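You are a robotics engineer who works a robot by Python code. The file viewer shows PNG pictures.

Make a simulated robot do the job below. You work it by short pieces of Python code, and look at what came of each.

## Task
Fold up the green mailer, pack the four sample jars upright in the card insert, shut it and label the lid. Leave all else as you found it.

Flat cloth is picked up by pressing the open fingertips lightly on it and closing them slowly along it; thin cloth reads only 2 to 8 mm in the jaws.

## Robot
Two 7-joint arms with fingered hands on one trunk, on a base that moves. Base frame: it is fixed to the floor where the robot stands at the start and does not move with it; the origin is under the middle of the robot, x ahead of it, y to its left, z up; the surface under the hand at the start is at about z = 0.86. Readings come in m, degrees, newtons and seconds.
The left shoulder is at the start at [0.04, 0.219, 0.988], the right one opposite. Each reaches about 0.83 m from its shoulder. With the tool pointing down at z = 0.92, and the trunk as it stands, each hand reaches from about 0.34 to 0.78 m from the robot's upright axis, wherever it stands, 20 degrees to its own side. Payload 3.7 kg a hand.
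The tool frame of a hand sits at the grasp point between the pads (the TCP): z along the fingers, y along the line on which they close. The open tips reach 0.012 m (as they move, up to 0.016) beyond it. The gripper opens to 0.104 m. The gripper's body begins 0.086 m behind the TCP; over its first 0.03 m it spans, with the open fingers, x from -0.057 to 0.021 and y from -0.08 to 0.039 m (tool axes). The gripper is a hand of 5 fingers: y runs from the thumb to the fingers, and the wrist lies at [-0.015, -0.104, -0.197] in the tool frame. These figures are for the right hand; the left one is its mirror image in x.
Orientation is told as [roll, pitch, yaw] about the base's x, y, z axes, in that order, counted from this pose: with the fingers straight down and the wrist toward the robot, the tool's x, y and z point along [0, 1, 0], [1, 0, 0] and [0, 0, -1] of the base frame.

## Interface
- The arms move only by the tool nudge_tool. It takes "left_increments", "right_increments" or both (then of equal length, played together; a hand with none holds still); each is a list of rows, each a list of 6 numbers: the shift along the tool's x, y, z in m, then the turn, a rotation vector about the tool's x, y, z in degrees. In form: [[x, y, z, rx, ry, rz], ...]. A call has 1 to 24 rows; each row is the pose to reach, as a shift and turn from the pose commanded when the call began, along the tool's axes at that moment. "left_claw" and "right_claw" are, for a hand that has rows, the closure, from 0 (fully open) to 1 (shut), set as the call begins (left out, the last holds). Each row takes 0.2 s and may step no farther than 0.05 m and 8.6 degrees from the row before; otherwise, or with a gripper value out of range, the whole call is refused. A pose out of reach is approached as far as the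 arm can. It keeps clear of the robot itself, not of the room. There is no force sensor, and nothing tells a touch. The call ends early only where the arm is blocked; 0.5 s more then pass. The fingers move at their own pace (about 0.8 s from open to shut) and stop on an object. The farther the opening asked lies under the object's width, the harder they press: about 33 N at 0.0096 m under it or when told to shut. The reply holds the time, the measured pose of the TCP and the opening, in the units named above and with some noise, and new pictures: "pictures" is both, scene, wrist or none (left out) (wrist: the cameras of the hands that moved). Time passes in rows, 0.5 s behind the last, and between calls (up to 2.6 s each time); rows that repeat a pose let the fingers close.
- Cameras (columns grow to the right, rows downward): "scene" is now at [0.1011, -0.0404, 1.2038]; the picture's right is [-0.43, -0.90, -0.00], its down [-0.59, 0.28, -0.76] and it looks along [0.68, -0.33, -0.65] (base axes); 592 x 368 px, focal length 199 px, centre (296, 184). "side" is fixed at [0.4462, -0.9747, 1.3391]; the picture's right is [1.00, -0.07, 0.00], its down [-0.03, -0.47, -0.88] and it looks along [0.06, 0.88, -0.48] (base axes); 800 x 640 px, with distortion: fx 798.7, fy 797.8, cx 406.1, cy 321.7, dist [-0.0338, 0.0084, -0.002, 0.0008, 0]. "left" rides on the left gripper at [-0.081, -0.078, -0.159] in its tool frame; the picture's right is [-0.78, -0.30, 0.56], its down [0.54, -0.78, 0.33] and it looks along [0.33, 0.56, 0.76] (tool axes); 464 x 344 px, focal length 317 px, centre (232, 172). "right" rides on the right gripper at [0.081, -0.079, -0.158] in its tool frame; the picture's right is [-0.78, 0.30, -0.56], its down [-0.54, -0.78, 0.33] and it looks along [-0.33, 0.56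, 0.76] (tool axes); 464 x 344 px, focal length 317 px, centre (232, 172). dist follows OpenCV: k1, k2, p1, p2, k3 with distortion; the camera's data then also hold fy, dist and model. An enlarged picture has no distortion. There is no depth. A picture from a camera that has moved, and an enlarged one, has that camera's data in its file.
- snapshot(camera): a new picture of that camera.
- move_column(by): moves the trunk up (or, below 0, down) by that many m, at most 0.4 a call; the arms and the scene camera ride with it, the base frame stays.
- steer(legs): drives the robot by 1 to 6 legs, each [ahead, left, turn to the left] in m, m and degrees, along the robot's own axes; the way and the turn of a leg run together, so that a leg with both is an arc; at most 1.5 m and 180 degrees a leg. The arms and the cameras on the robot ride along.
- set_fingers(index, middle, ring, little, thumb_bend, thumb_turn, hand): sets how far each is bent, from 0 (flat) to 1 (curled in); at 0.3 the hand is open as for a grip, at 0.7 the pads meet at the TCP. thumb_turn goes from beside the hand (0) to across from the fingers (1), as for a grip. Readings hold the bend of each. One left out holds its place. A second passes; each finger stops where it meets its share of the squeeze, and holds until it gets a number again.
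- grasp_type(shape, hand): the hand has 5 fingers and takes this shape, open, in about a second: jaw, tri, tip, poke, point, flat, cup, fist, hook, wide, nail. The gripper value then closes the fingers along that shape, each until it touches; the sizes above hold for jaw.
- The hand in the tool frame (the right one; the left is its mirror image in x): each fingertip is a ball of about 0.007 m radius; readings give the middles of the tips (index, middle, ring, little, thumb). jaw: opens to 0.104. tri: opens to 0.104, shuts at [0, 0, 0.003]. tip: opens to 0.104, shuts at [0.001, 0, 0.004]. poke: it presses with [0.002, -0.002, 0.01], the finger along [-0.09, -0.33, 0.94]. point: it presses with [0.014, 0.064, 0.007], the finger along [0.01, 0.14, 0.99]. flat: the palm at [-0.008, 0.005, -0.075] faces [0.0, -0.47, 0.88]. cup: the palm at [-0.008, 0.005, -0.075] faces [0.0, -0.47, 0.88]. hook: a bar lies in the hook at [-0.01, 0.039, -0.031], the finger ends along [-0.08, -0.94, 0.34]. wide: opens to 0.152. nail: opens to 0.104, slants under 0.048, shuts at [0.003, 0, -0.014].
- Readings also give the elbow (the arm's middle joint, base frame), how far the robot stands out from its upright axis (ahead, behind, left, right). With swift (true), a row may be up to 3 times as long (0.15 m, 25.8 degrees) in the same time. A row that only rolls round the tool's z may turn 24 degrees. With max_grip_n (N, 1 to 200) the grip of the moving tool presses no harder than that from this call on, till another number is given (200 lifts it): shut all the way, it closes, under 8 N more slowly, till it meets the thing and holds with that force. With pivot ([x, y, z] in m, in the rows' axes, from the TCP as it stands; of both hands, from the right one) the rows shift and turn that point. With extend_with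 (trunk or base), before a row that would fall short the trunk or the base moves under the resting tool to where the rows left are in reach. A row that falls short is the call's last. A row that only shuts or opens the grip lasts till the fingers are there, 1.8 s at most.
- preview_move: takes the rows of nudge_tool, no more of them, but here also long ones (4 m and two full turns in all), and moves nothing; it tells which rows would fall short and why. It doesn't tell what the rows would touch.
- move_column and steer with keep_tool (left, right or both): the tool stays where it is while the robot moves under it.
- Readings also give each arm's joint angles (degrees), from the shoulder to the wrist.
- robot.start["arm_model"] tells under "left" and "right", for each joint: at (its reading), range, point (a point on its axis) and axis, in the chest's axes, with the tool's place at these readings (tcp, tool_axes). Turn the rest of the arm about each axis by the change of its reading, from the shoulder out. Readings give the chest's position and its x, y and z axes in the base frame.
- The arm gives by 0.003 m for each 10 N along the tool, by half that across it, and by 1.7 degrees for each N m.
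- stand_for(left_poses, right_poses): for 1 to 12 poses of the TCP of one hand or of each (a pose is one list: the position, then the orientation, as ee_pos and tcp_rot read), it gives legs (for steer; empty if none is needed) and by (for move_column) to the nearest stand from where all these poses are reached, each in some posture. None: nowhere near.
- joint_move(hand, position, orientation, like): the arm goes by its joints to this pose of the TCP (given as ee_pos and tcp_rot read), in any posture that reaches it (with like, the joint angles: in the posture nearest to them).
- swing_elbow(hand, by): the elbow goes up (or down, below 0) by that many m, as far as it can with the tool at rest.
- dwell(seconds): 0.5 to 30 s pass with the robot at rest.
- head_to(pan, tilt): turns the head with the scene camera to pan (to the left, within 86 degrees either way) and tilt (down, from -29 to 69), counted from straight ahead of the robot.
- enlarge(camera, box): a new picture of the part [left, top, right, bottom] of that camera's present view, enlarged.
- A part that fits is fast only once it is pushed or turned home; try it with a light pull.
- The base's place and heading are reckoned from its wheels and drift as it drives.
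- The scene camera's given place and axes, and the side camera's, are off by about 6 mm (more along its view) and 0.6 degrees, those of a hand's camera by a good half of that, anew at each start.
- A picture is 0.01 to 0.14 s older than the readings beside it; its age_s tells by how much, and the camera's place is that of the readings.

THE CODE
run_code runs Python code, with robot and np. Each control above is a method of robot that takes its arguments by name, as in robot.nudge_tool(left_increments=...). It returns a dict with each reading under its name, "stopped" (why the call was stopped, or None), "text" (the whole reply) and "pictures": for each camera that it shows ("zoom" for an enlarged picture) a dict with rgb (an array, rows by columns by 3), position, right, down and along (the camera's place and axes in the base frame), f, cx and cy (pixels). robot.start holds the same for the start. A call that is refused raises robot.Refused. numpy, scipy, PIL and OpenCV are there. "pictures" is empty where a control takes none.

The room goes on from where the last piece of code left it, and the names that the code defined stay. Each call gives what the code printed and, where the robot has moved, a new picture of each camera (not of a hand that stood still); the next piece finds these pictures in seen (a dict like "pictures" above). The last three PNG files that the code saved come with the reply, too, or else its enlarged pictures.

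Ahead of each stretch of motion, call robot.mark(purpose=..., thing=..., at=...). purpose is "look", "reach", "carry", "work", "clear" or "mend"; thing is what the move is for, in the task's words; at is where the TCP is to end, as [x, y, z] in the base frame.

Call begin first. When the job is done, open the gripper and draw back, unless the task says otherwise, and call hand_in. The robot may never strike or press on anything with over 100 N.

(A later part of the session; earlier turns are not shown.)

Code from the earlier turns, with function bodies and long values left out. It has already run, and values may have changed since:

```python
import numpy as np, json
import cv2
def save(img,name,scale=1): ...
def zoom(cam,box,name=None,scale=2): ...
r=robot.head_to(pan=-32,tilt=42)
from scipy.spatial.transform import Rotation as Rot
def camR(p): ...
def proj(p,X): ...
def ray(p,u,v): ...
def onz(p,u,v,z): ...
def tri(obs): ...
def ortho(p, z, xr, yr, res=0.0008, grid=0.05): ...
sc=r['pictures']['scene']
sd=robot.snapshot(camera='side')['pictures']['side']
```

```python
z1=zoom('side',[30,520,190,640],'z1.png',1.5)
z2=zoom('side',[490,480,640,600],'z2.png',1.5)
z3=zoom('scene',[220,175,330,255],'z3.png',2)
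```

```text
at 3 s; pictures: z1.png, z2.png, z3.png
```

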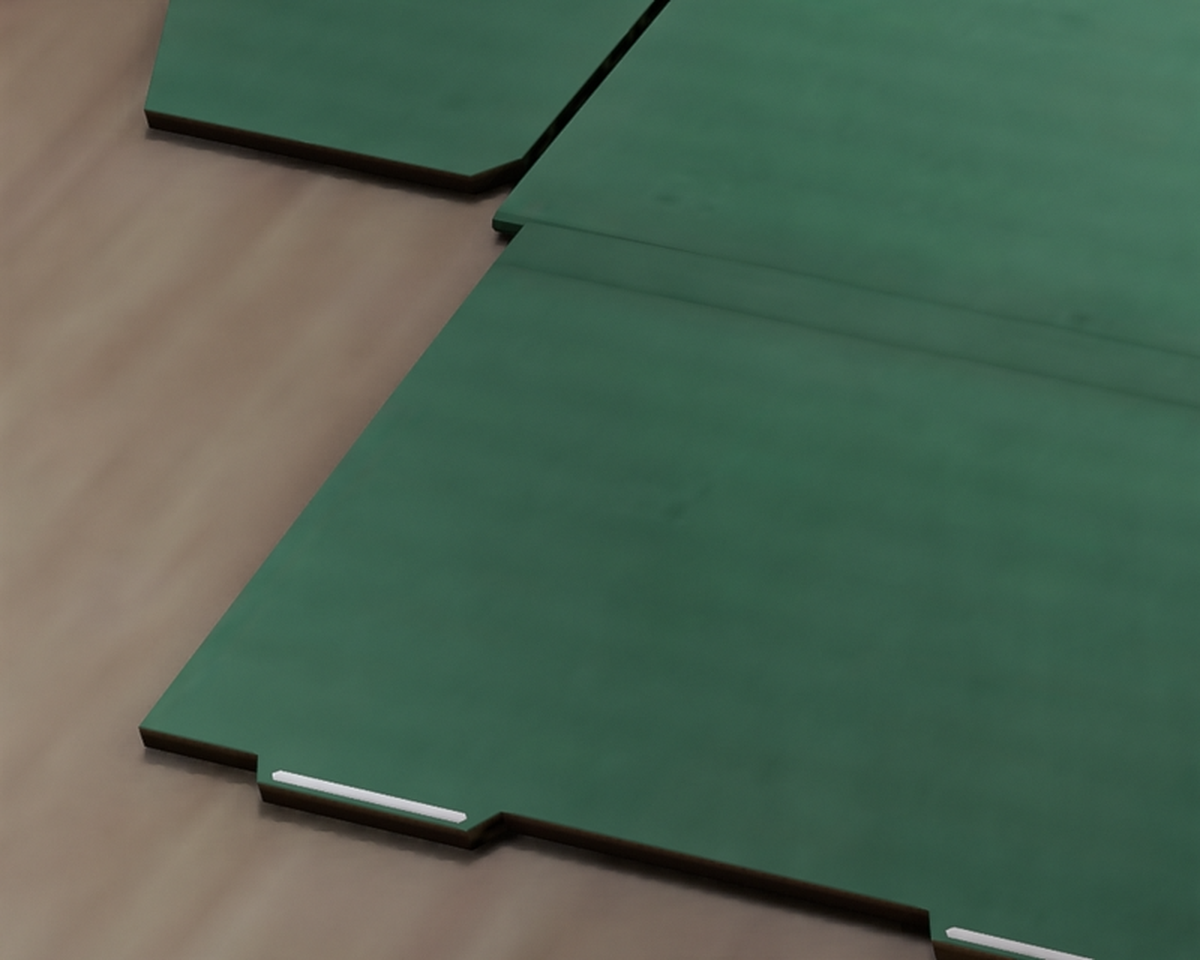

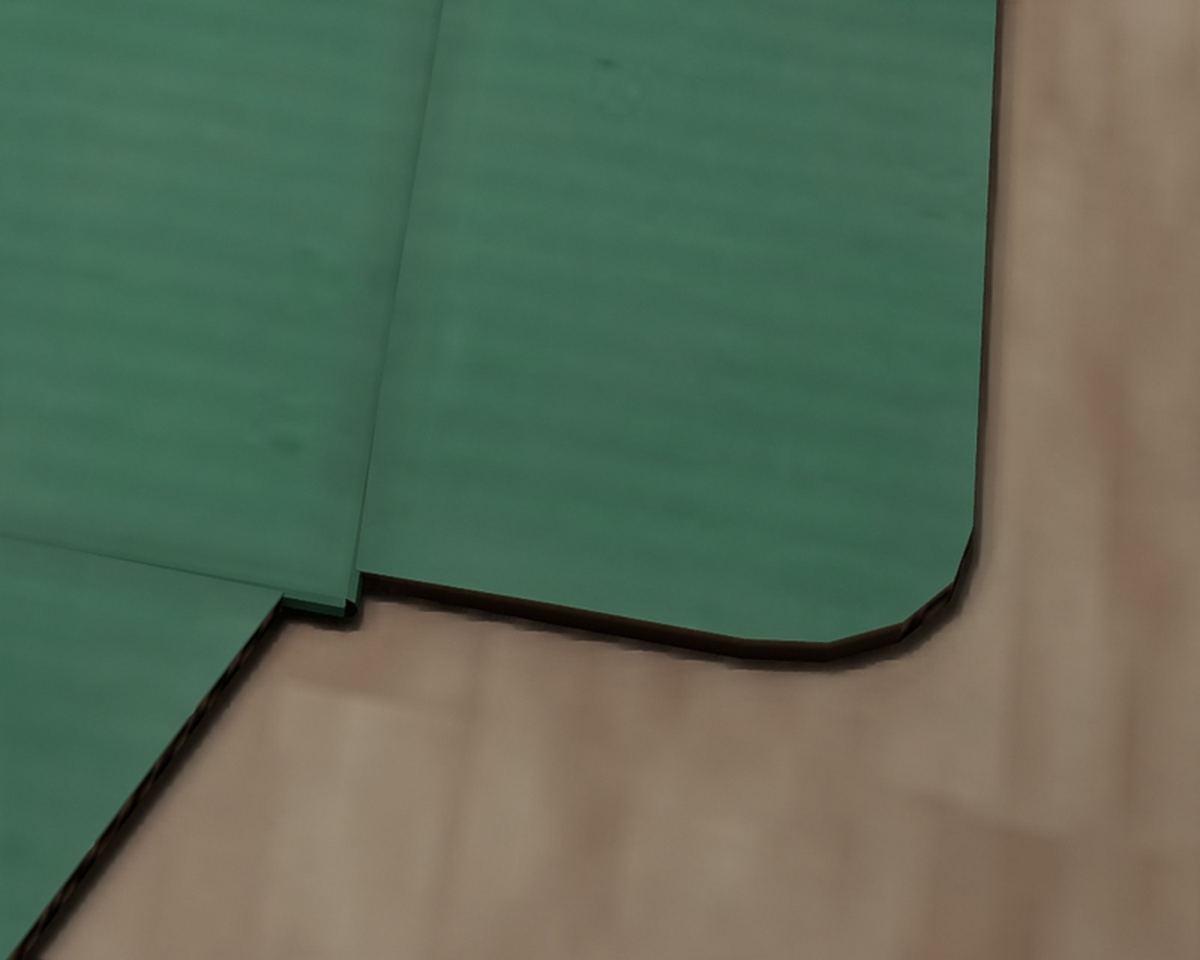

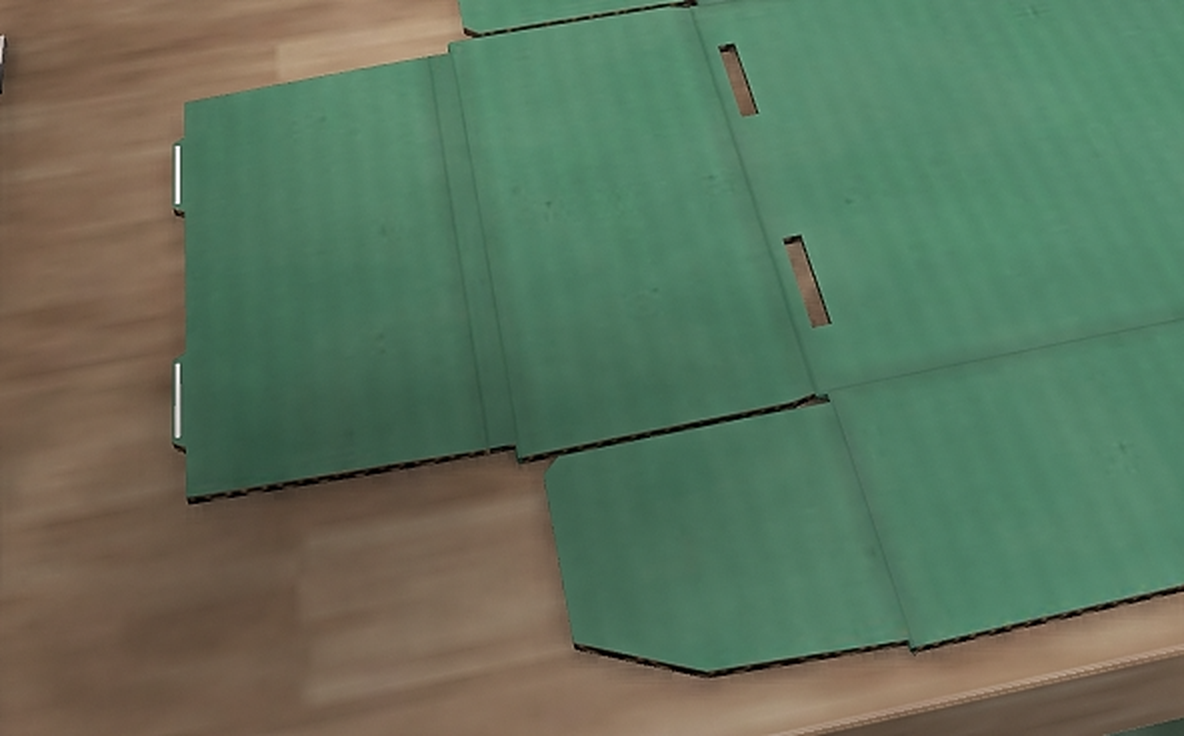

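```python
def frame(o,yaw):
    c,s=np.cos(np.radians(yaw)),np.sin(np.radians(yaw))
    T=np.eye(4);T[:3,:3]=[[c,-s,0],[s,c,0],[0,0,1]];T[:3,3]=o;return T
def app(T,P):
    P=np.asarray(P,float); return P@T[:3,:3].T+T[:3,3]
def inv(T): return np.linalg.inv(T)
SIZES={'scene':(592,368),'side':(800,640),'left':(464,344),'right':(464,344)}
def tiles(cam,box,n=(2,2)):
    l,t,r_,b=box;out=[]
    xs=np.linspace(l,r_,n[0]+1);ys=np.linspace(t,b,n[1]+1)
    W,H=SIZES[cam]
    for i in range(n[0]):
        for j in range(n[1]):
            bx=[max(0,int(xs[i])-3),max(0,int(ys[j])-3),min(W,int(xs[i+1])+3),min(H,int(ys[j+1])+3)]
            out.append(robot.enlarge(camera=cam,box=bx)['pictures']['zoom'])
    return out
def orthoT(ps,T,ur,vr,w=0,res=0.0005,grid=0.05,fix=None):
    if isinstance(ps,dict): ps=[ps]
    us=np.arange(ur[1],ur[0],-res); vs=np.arange(vr[1],vr[0],-res)
    U,V=np.meshgrid(us,vs,indexing='ij')
    P=app(T,np.stack([U.ravel(),V.ravel(),np.full(U.size,w)],1))
    im=np.zeros(U.shape+(3,),np.uint8)
    for p in ps:
        if fix: p=fix(p)
        uv=proj(p,P).reshape(U.shape+(2,)).astype(np.float32)
        H,W=p['rgb'].shape[:2]
        m=(uv[...,0]>1)&(uv[...,0]<W-1)&(uv[...,1]>1)&(uv[...,1]<H-1)
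        a=cv2.remap(np.ascontiguousarray(p['rgb']),uv[...,0]-0.5,uv[...,1]-0.5,cv2.INTER_CUBIC)
        im[m]=a[m]
    if grid:
        for x in np.arange(np.ceil(ur[0]/grid)*grid,ur[1],grid):
            r_=int(round((ur[1]-x)/res)); 
            if r_<im.shape[0]: im[r_,::5]=(255,255,0)
            cv2.putText(im,'%.3f'%x,(0,r_),0,0.4,(255,0,0),1)
        for y in np.arange(np.ceil(vr[0]/grid)*grid,vr[1],grid):
            c_=int(round((vr[1]-y)/res)); 
            if c_<im.shape[1]: im[::5,c_]=(255,255,0)
            cv2.putText(im,'%.3f'%y,(c_,12),0,0.4,(255,0,0),1)
    return im
T0=frame([0.350,-0.321,0.862],-19)
t_sc=tiles('scene',[220,115,450,255],(3,2))
t_sd=tiles('side',[40,300,630,640],(3,2))
t_rt=tiles('right',[0,60,320,344],(2,2))
save(orthoT(t_sc,T0,(-0.17,0.37),(-0.3,0.3)),'o1.png')
save(orthoT(t_sd,T0,(-0.17,0.37),(-0.3,0.3)),'o2.png')
save(orthoT(t_rt,T0,(-0.17,0.37),(-0.3,0.3)),'o3.png')
```

```text
at 3 s; pictures: o1.png, o2.png, o3.png
```

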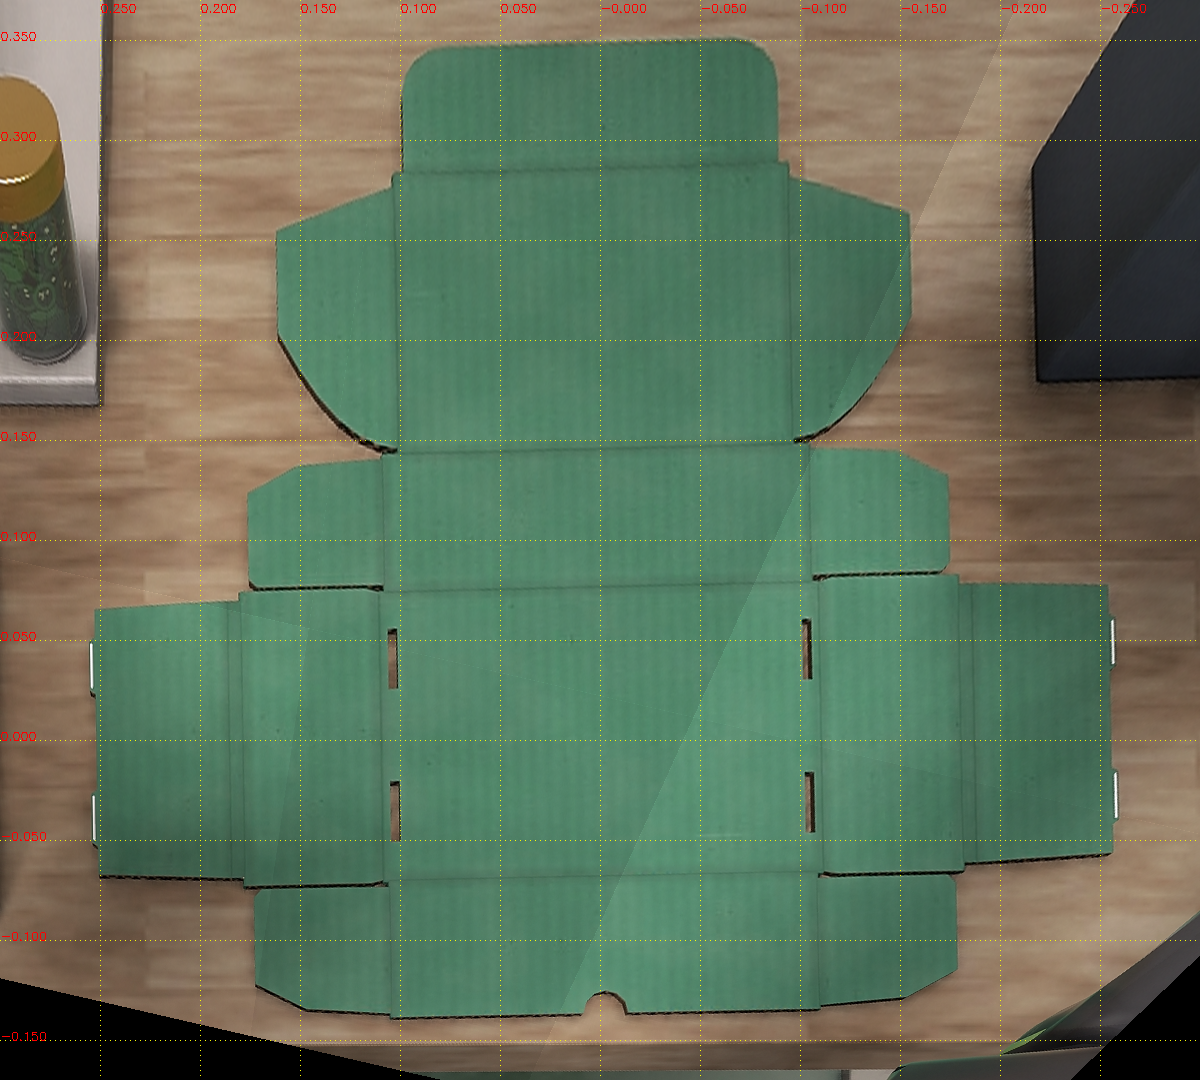

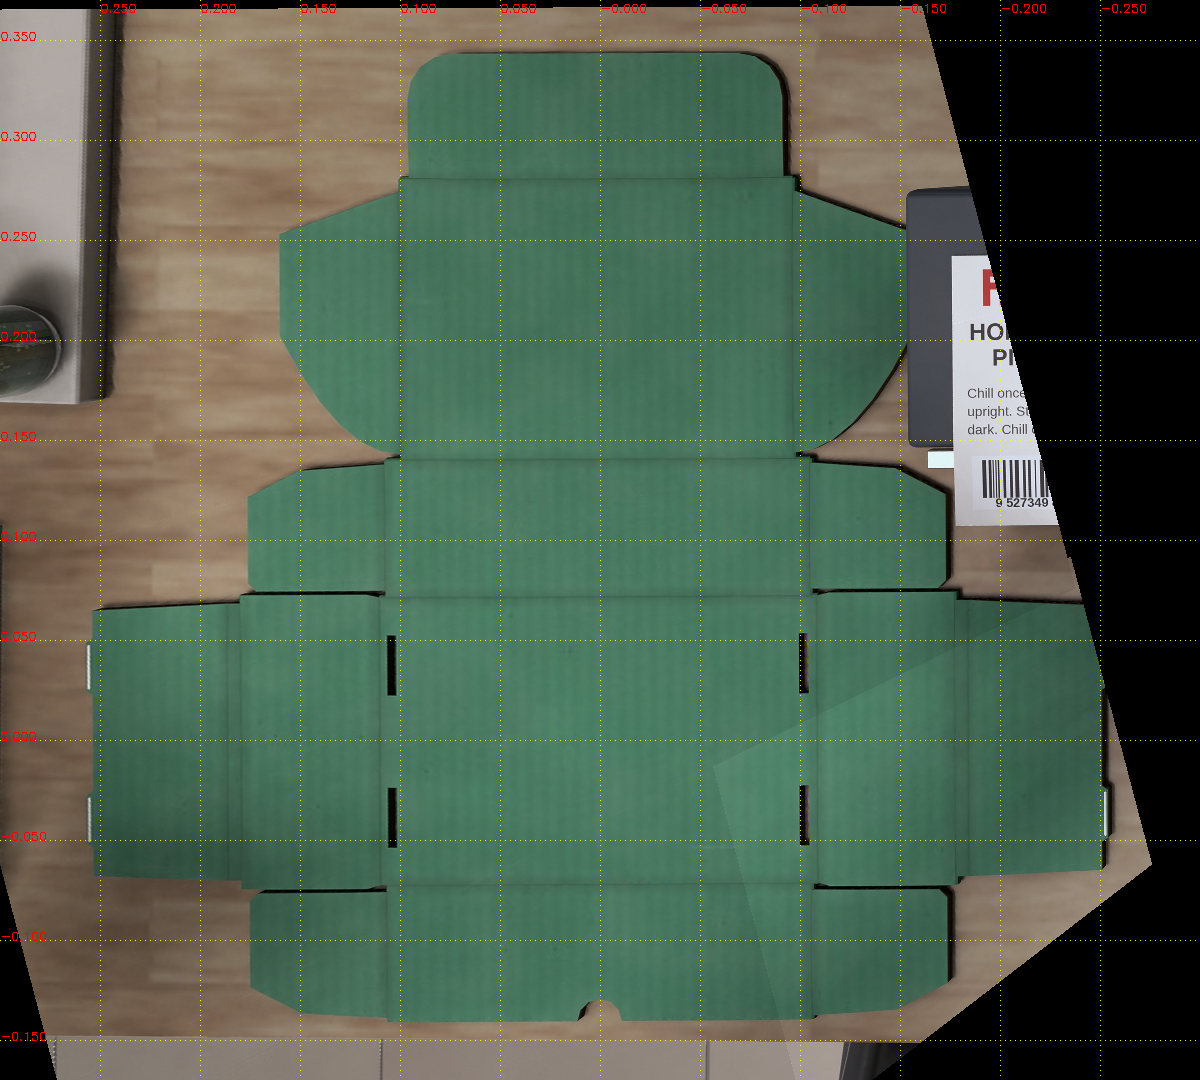

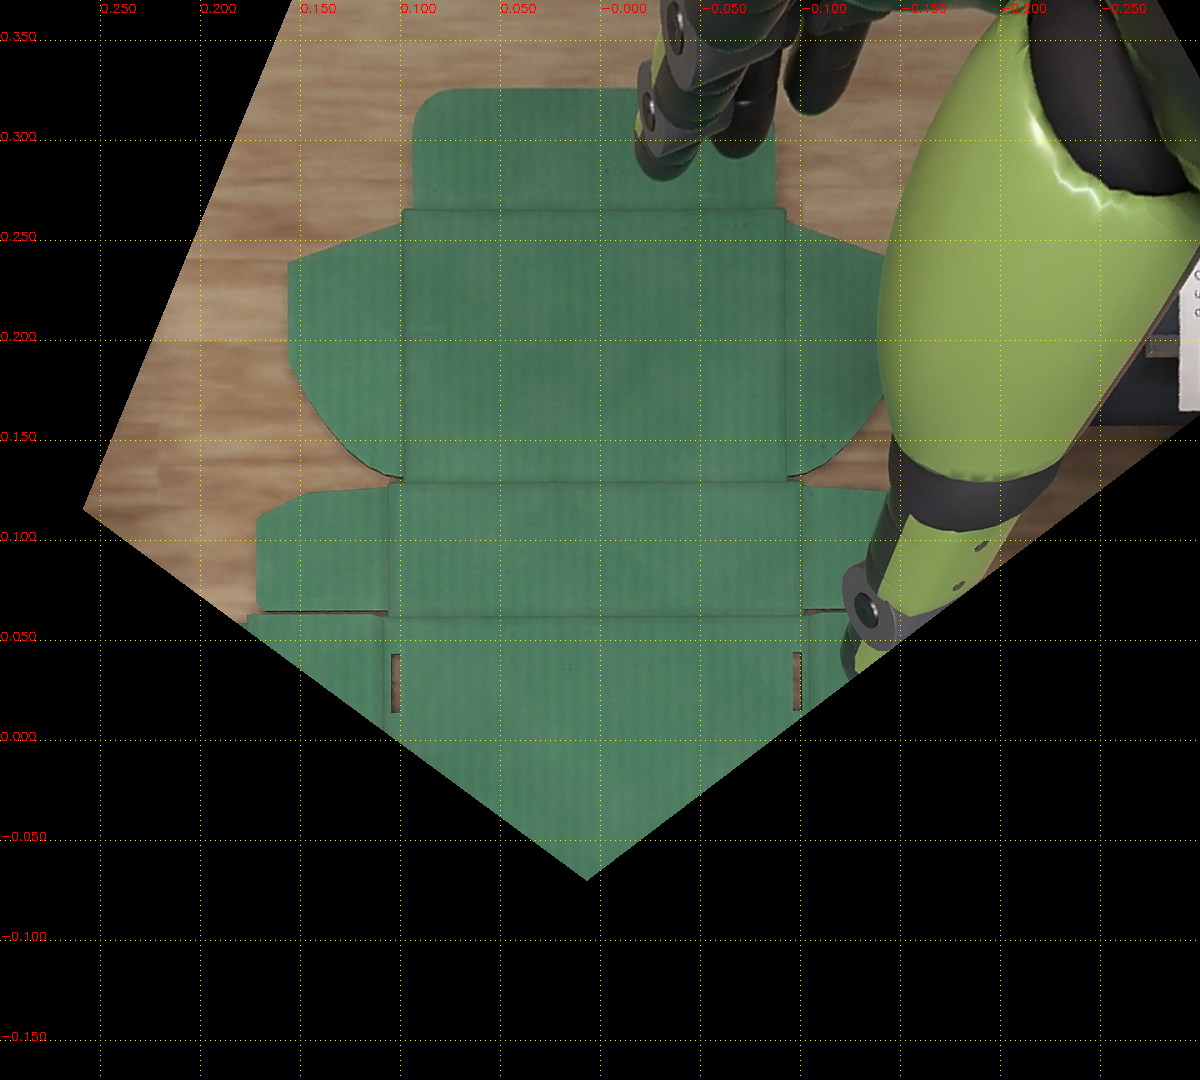

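```python
R0=np.array([[0,1,0],[1,0,0],[0,0,-1]],float).T
def rpy2R(rpy): return Rot.from_euler('xyz',rpy,degrees=True).as_matrix()@R0
def R2rpy(R): return Rot.from_matrix(R@R0.T).as_euler('xyz',degrees=True)
last=r
def pose(h,rd=None):
    rd=rd or last
    T=np.eye(4);T[:3,:3]=rpy2R(rd[h+'_tcp_rot']);T[:3,3]=rd[h+'_ee_pos'];return T
def tips(h,rd=None):
    rd=rd or last
    return app(pose(h,rd),rd[h+'_fingertips'])
def drawtips(p,rd=None,scale=2,hands=('left','right')):
    im=cv2.resize(np.ascontiguousarray(p['rgb']),None,fx=scale,fy=scale,interpolation=cv2.INTER_CUBIC)
    for h in hands:
        P=tips(h,rd);uv=proj(p,P)*scale
        for X,q in zip(P,uv):
            d=(X-p['position'])@np.array(p['along'])
            if d>0.02 and abs(q).max()<1e4:
                cv2.circle(im,(int(q[0]*8),int(q[1]*8)),int(0.007*p['f']/d*scale*8),(255,0,0),1,cv2.LINE_AA,3)
    return im
za=zoom('side',[150,0,450,250]); save(drawtips(za,scale=1.5),'z1.png')
zb=zoom('scene',[310,0,430,95]); save(drawtips(zb),'z2.png')
zc=zoom('scene',[20,60,150,150]); save(drawtips(zc),'z3.png')
```

```text
at 3 s; pictures: z1.png, z2.png, z3.png
```

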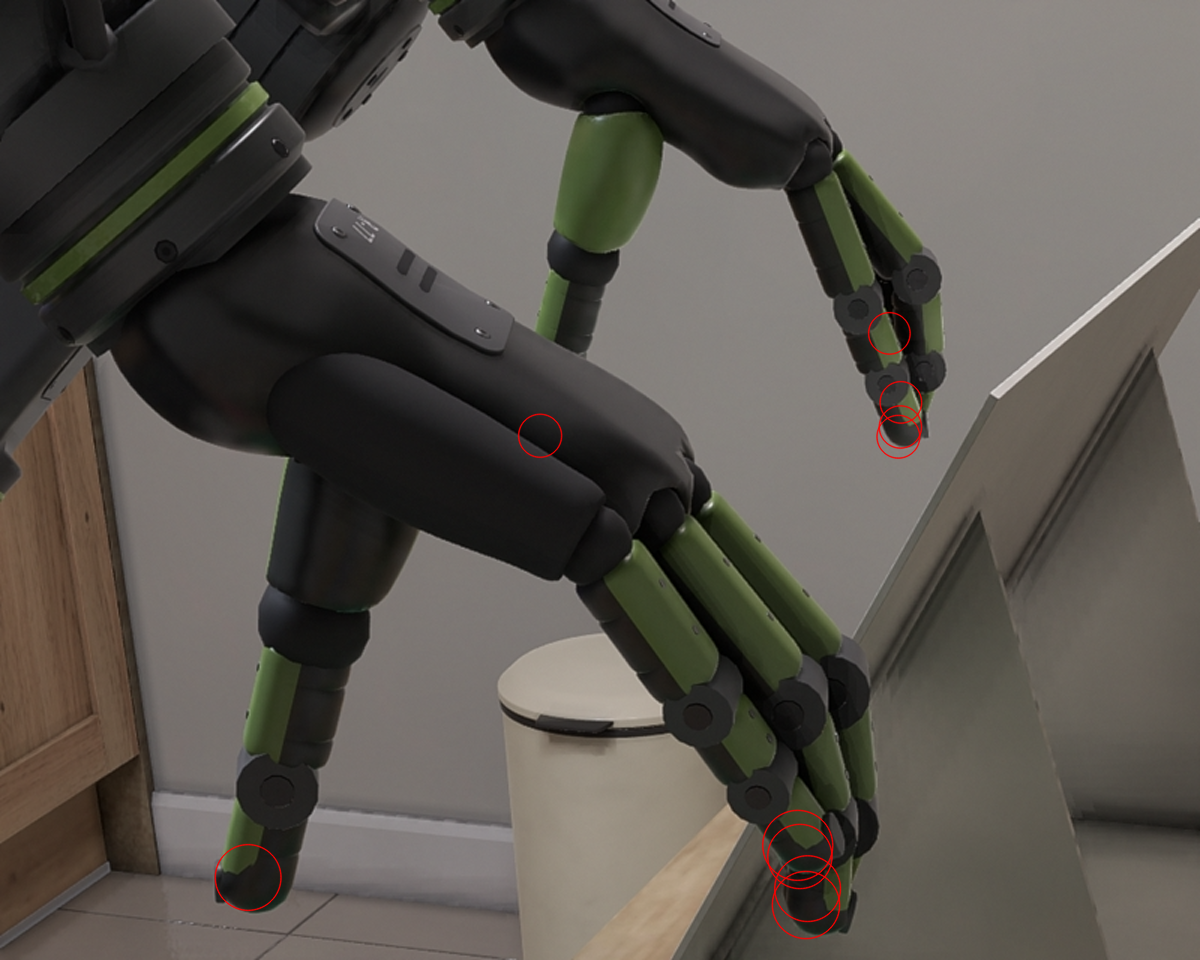

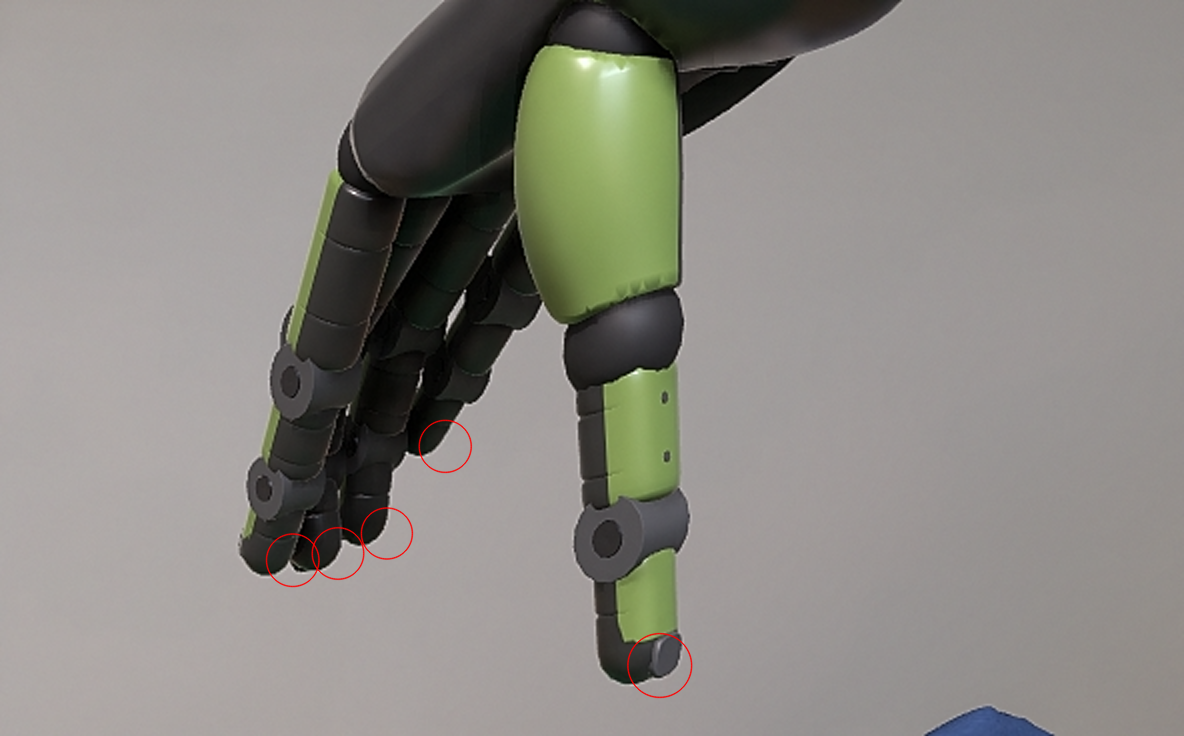

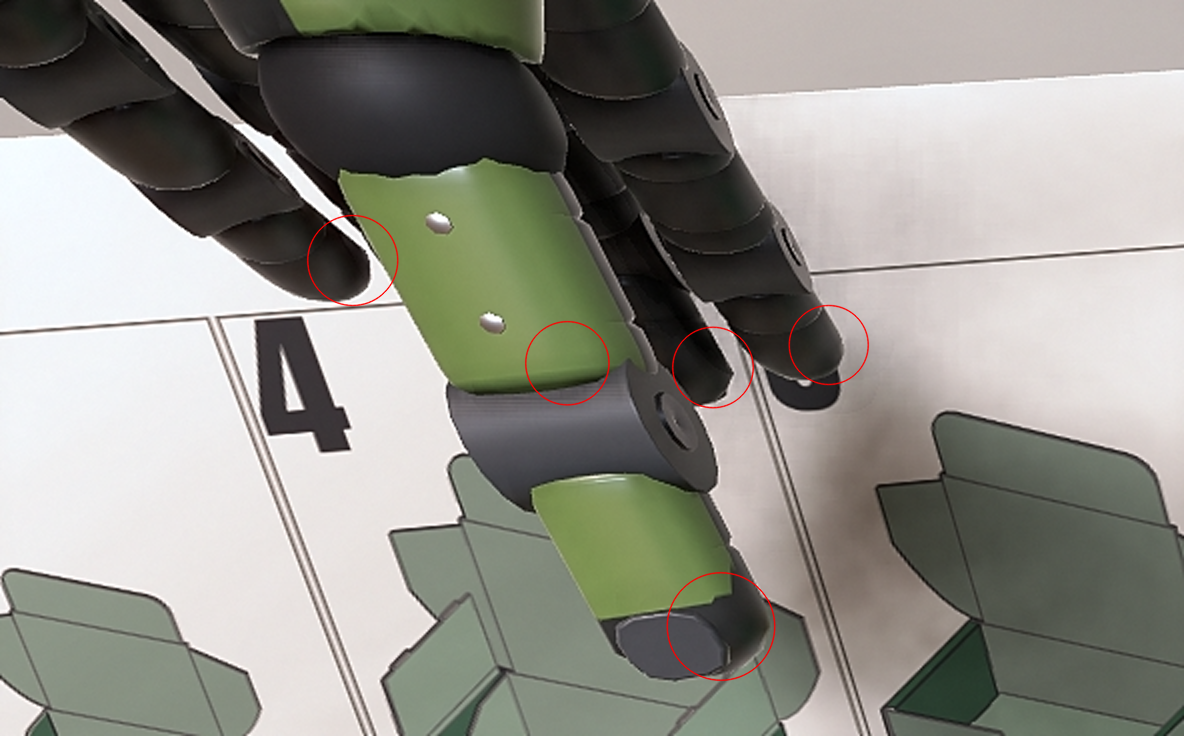

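```python
za=zoom('side',[185,190,245,245]); save(drawtips(za,scale=1.3),'z1.png')
zb=zoom('right',[215,125,295,195]); save(drawtips(zb),'z2.png')
zc=zoom('side',[325,195,395,250]); save(drawtips(zc,scale=1.3),'z3.png')
print(za['rgb'].shape,za['f'],zb['rgb'].shape,zb['f'])
```

```text
(640, 800, 3) 9255.3 (344, 464, 3) 1556.4
at 3 s; pictures: z1.png, z2.png, z3.png
```

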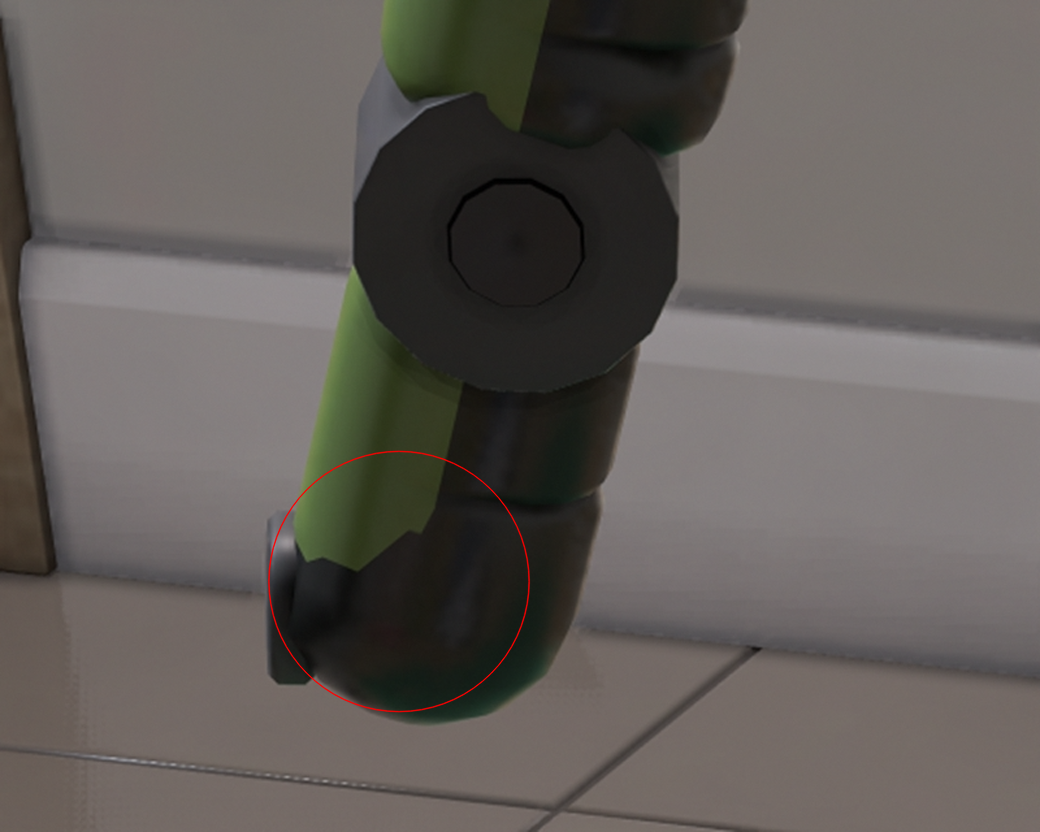

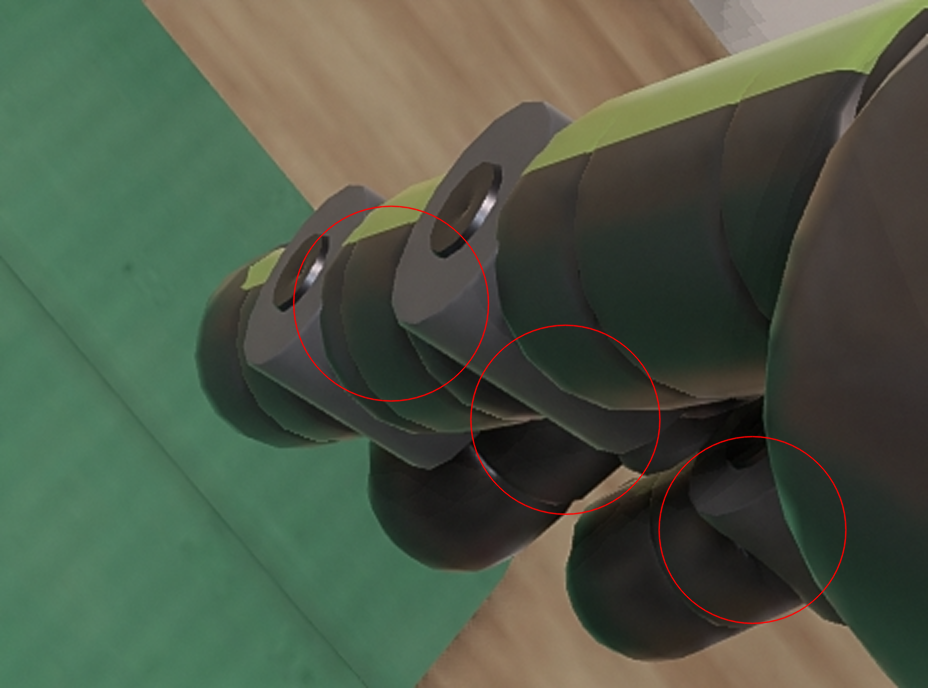

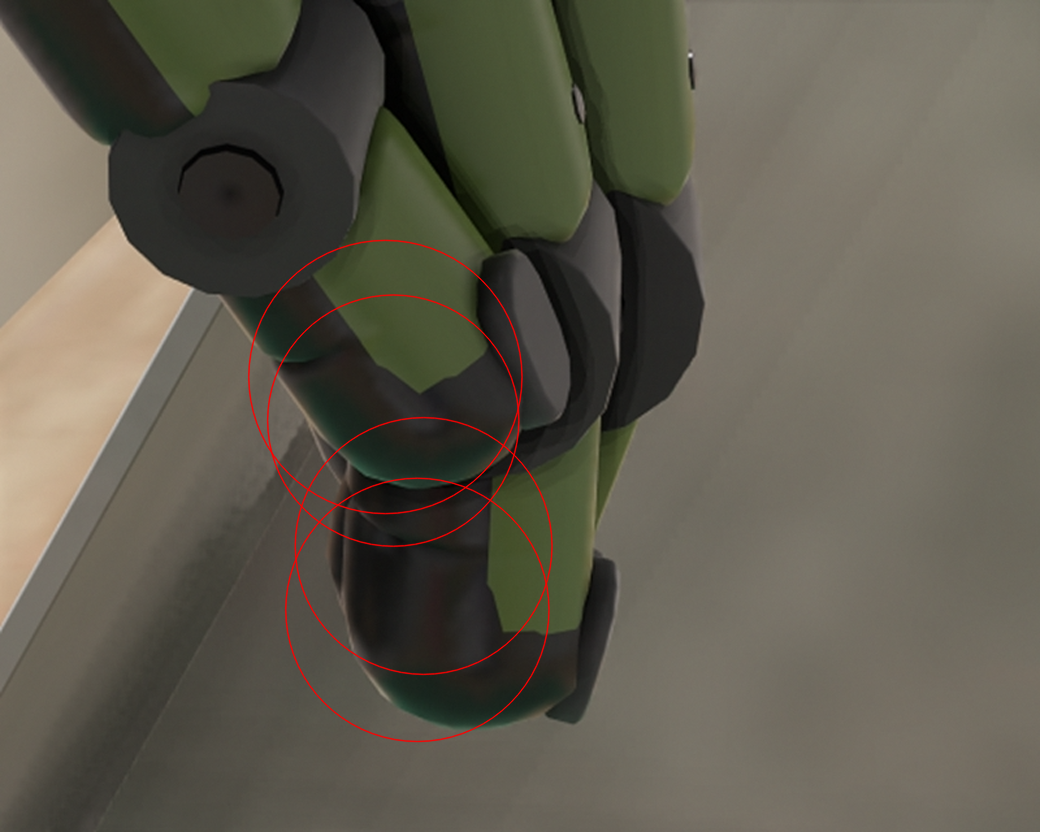

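```python
# side-by-side crops for careful feature picks
zl=zoom('left',[160,110,260,190]); save(drawtips(zl),'z1.png')
zl2=zoom('left',[220,280,320,344]); save(drawtips(zl2),'z2.png')
zs=zoom('side',[270,50,400,130]); save(drawtips(zs,scale=1.5),'z3.png')
print(last['left_fingertips'],last['right_fingertips'])
```

```text
[[-0.0068, 0.0577, 0.0031], [0.0104, 0.0591, 0.0041], [0.0282, 0.0601, 0.0002], [0.043, 0.0572, -0.0194], [0.0001, -0.0586, 0.0023]] [[0.006, 0.0578, 0.0026], [-0.011, 0.0592, 0.0033], [-0.0275, 0.0587, 0.0003], [-0.0431, 0.0574, -0.0189], [-0.0007, -0.0595, 0.0016]]
at 3 s; pictures: z1.png, z2.png, z3.png
```

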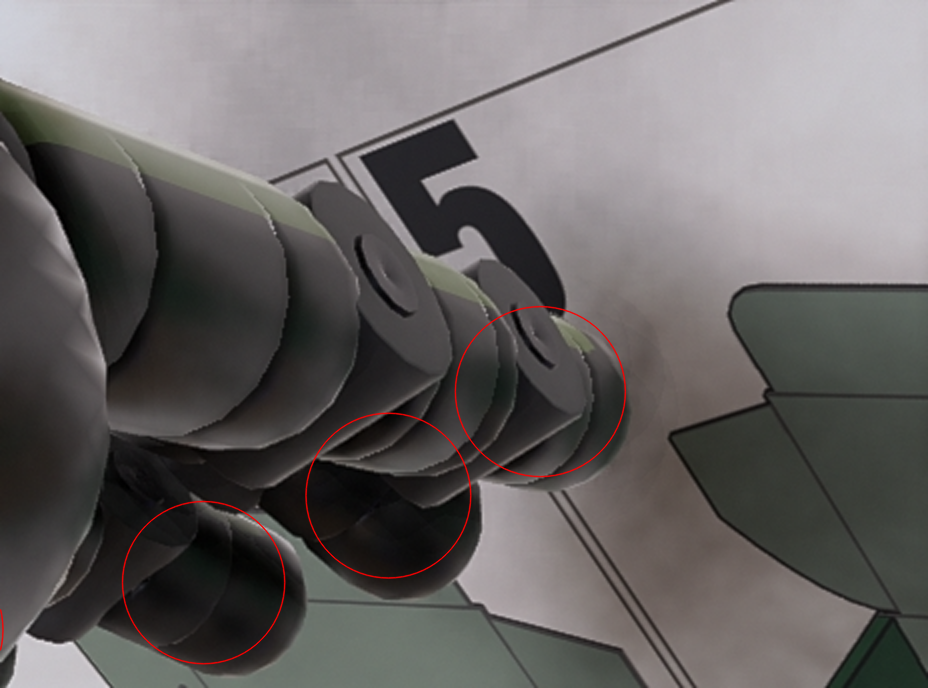

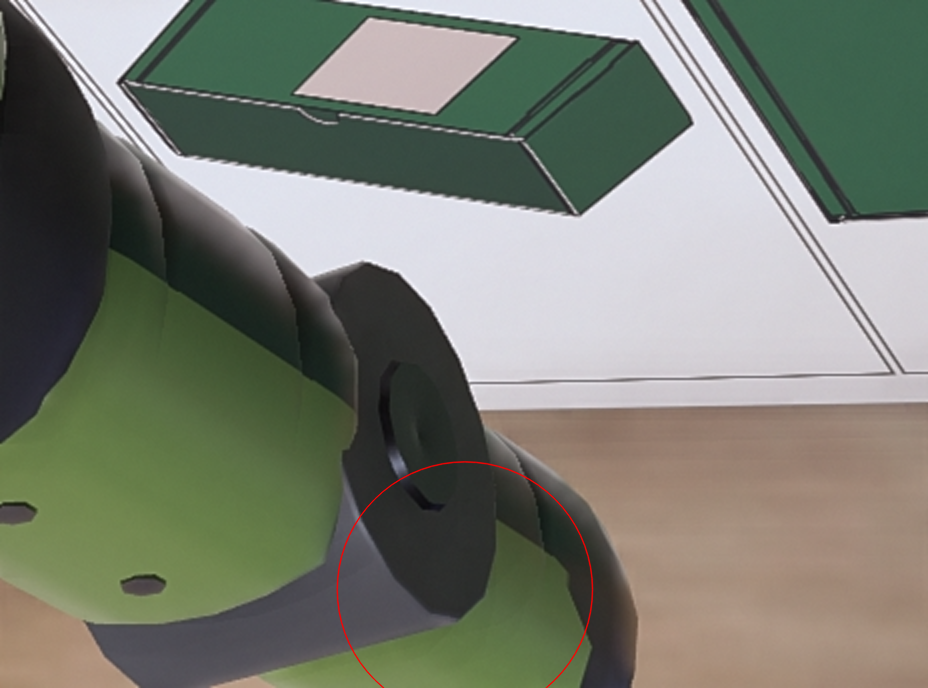

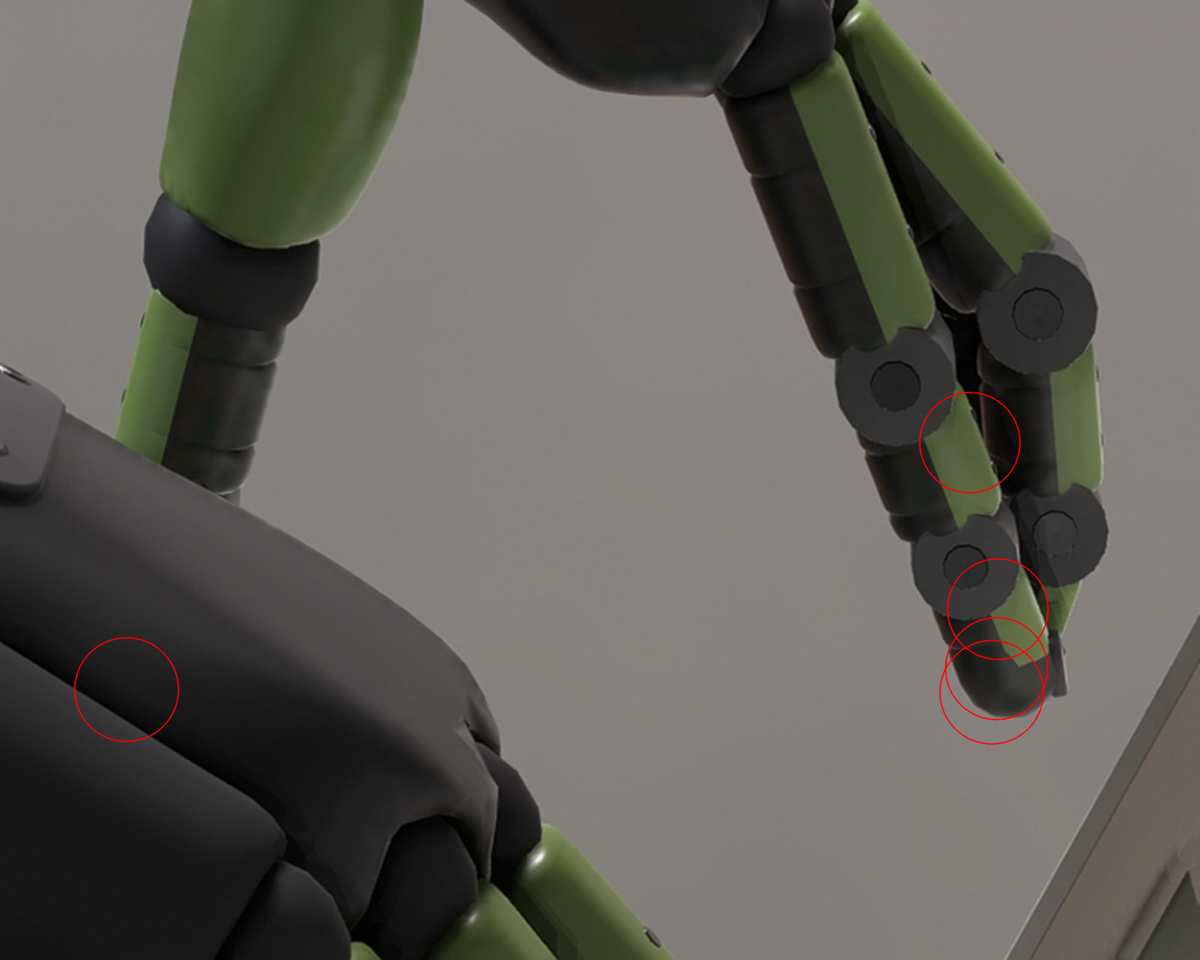

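```python
from scipy.optimize import least_squares
CAMS=['scene','side','left','right']
CORR={c:np.zeros(6) for c in CAMS}
def fixc(p,cam,corr=None):
    c=CORR[cam] if corr is None else corr
    q=dict(p);R=camR(p)
    q['position']=np.asarray(p['position'])+c[:3]@R
    R2=Rot.from_rotvec(c[3:]).as_matrix().T@R
    q['right'],q['down'],q['along']=R2
    return q
def lite(p): return {k:v for k,v in p.items() if k!='rgb'}
OBS=[]  # (cam,p,uv,kind,key,sigma_m)
def addtip(cam,p,h,i,uv,scale,sig=0.001,rd=None):
    OBS.append((cam,lite(p),np.array(uv)/scale,'X',tips(h,rd)[i],sig))
p=zoom('scene',[310,0,430,95])
for i,uv in [(4,(631,653)),(0,(267,549)),(1,(315,545)),(2,(363,520)),(3,(420,432))]: addtip('scene',p,'right',i,uv,2,0.0015)
p=zoom('scene',[20,60,150,150])
for i,uv in [(0,(803,341)),(1,(693,366)),(3,(329,258))]: addtip('scene',p,'left',i,uv,2,0.0015)
p=zoom('side',[185,190,245,245]); addtip('side',p,'right',4,(440,580),1.3)
p=zoom('side',[325,195,395,250]); addtip('side',p,'right',2,(468,605),1.3); addtip('side',p,'right',3,(415,370),1.3,0.0015)
addtip('side',zs,'left',0,(1003,668),1.5)
for i,uv in [(0,(291,352)),(1,(460,480)),(2,(655,572))]: addtip('right',zb,'right',i,uv,2)
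for i,uv in [(0,(547,405)),(1,(400,517)),(2,(226,595))]: addtip('left',zl,'left',i,uv,2)
F={'scene':dict(ib=((95,610),(1108,586)),if_=((100,876),(1112,852)),be=((248,493),(948,476)),lf=((277,232),(910,213)),fe=((255,985),(957,968)),fw=((390,1017),(819,1009)),lc=((393,174),(788,162)),sb=((392.5,629),(806,619)),sf=((395.5,841),(811,832))),
'side':dict(ib=((93,611),None),if_=((94,876),(1102,869)),be=((248,497),(946,495)),lf=((280,234),None),fe=((251,988),(948,980)),fw=((388,1021),(813,1019)),lc=((400,179),(794,177)),sb=((391.5,635),(803,633)),sf=((392.5,847),(805,845))),
'right':dict(be=((256,519),None),lf=((288,263),None),lc=((402,210),(785,208)),sb=((395.5,654),(797,652)))}
PC={'scene':t_sc[0],'side':t_sd[0],'right':t_rt[0]}
for cam,d in F.items():
    for k,pr in d.items():
        for sgn,q in zip((1,-1),pr):
            if q is None: continue
            X=app(T0,[0.37-q[1]*0.0005,0.3-q[0]*0.0005,0])
            OBS.append((cam,lite(PC[cam]),proj(PC[cam],X)[0],'B',(k,sgn),0.0005))
KEYS=list(F['side'].keys())
def unpack(x):
    co={c:x[6*i:6*i+6] for i,c in enumerate(CAMS)}
    T=frame(x[24:27],x[27]); sh={k:x[28+2*i:30+2*i] for i,k in enumerate(KEYS)}
    return co,T,sh
def resid(x):
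    co,T,sh=unpack(x);out=[]
    for cam,p,uv,kind,key,sig in OBS:
        X=key if kind=='X' else app(T,[sh[key[0]][0],key[1]*sh[key[0]][1],0])
        q=fixc(p,cam,co[cam]);d=(X-q['position'])@q['along']
        out+=list((proj(q,X)[0]-uv)/q['f']*d/sig)
    for c in CAMS:
        k=1 if c in('scene','side') else 0.6
        out+=list(co[c][:3]/(np.array([.004,.004,.007])*k))+list(co[c][3:]/(np.radians(0.5)*k))
    out.append((sh['sb'][0]+sh['sf'][0])/0.0001)
    return np.array(out)
x0=np.r_[np.zeros(24),0.35,-0.321,0.862,-19,np.concatenate([[0.37-F['side'][k][0][1]*.0005,0.3-F['side'][k][0][0]*.0005] for k in KEYS])]
sol=least_squares(resid,x0,x_scale=np.r_[np.full(27,0.003),0.3,np.full(18,0.003)])
co,TB,sh=unpack(sol.x)
np.set_printoptions(precision=4,suppress=True,linewidth=160)
for c in CAMS: print(c,co[c][:3],np.degrees(co[c][3:])); CORR[c]=co[c].copy()
print(sol.x[24:28],sh, np.sqrt(np.mean(sol.fun**2)))
cov=np.linalg.inv(sol.jac.T@sol.jac);print(np.sqrt(np.diag(cov))[24:28])
print(np.round(sol.fun,1))
save(orthoT(t_sd,TB,(-0.17,0.37),(-0.3,0.3),fix=lambda p:fixc(p,'side')),'o2.png')
```

```text
scene [ 0.0018  0.0033 -0.001 ] [0.0027 0.1485 0.7735]
side [-0.0007 -0.0025  0.0005] [-0.2566 -0.1212  0.0751]
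left [-0.0008 -0.001  -0.0014] [ 0.0649 -0.0635  0.0208]
right [ 0.0051 -0.0028 -0.0033] [0.1886 0.4663 0.0031]
[  0.3477  -0.3213   0.8616 -18.7392] {'ib': array([0.0658, 0.2506]), 'if_': array([-0.0664,  0.2502]), 'be': array([0.1221, 0.1733]), 'lf': array([0.2533, 0.1567]), 'fe': array([-0.1223,  0.1731]), 'fw': array([-0.1403,  0.106 ]), 'lc': array([0.2807, 0.098 ]), 'sb': array([0.053 , 0.1023]), 'sf': array([-0.053 ,  0.1026])} 0.554740226663949
[0.0005 0.0007 0.0008 0.1225]
[ 0.4 -1.2  0.3 -0.5 -0.2 -1.  -0.1 -0.2 -0.1 -0.2  0.4  0.7 -0.3  0.5 -0.2  0.8 -0.3 -0.2 -0.8 -0.1  0.2  0.1  0.9  0.9  0.1  0.1  0.5 -1.  -0.3  0.2  0.5
  0.2  0.1 -0.6 -0.7  0.2 -0.2  0.7 -0.6 -0.1 -0.5 -0.8  0.3  0.6 -0.2  1.  -0.2  0.1 -0.3 -0.2 -0.6  0.1  0.4 -1.4  0.1  1.1  1.  -0.2  0.5 -0.7  0.6 -0.4
  0.9 -0.4 -0.1  0.2 -0.2  0.1 -0.3  0.5 -0.6  0.4  0.  -0.3 -0.2  0.2  0.2 -0.2 -0.4  0.1  1.1  0.2 -0.2  0.2  1.   0.1 -1.3 -0.5 -0.2 -0.9  0.2  0.2  0.3
 -0.7 -0.3 -0.5 -0.3  0.4 -0.1  0.7 -0.1 -0.   0.3  0.6 -0.3 -0.1 -0.4 -0.3  0.6  0.1 -0.1  0.2  0.3  0.1  0.1  0.1  0.5  0.8 -0.1  0.   0.3  1.5 -0.2 -0.6
  0.1 -0.5 -0.2  0.2 -0.3 -0.4 -0.3  0.2 -0.2  0.1  2.1 -1.1 -0.8  0.6  1.6  0.  -0. ]
at 3 s; pictures: o2.png
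```

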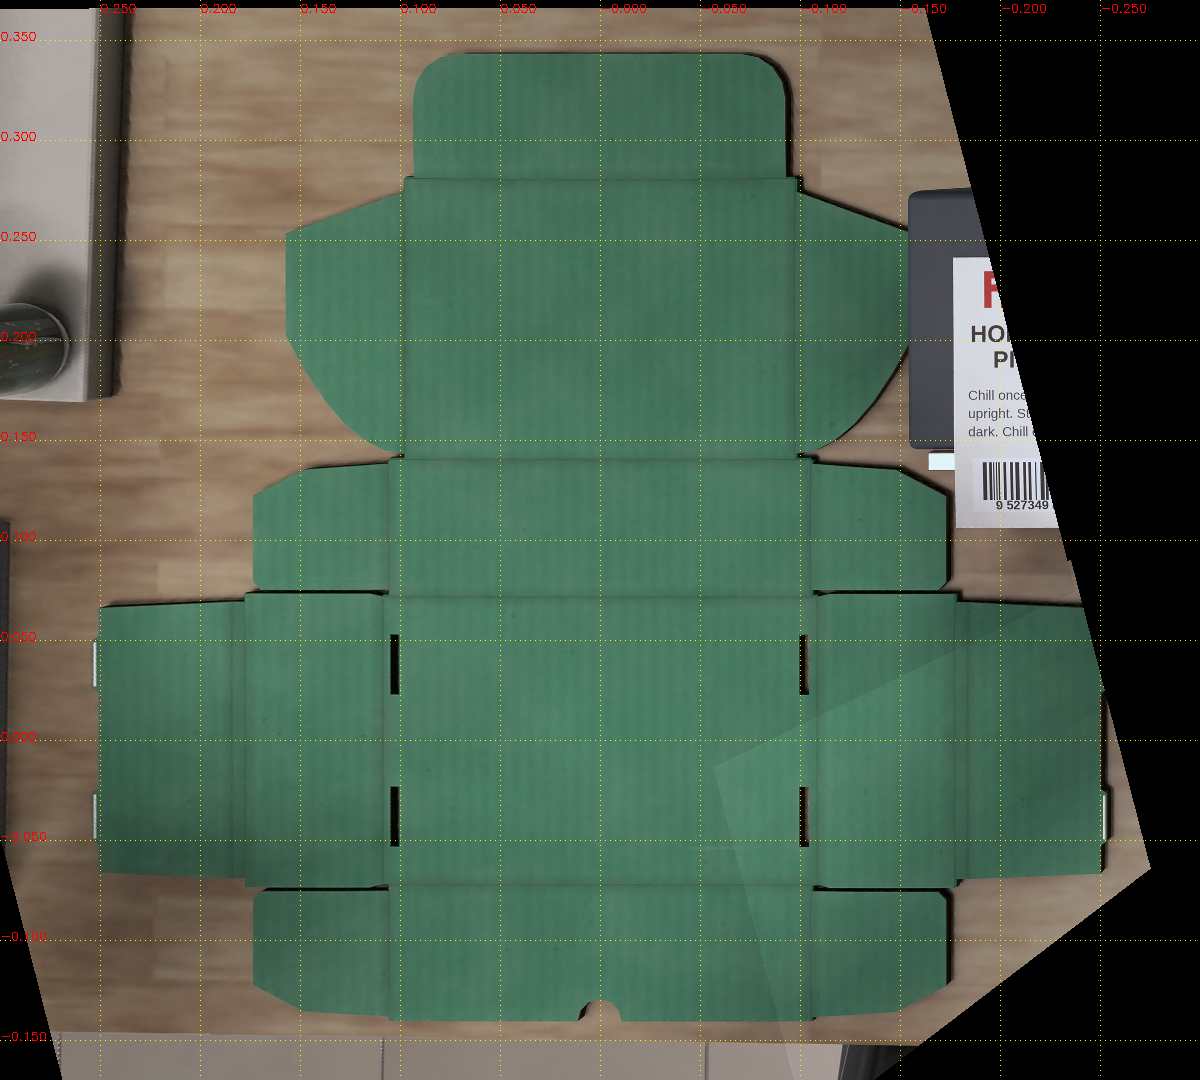

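```python
def Z(cam,box,name=None,scale=2):
    p=fixc(zoom(cam,box,name,scale),cam);p['scale']=scale;return p
def ob(p,u,v): return (p,u/p.get('scale',1),v/p.get('scale',1))
a_lab=Z('scene',[350,90,430,150],'z1.png',2)
a_tray=Z('left',[190,0,410,130],'z2.png',2.5)
a_tray2=Z('side',[460,200,720,380],'z3.png',1.5)
```

```text
at 3 s; pictures: z1.png, z2.png, z3.png
```

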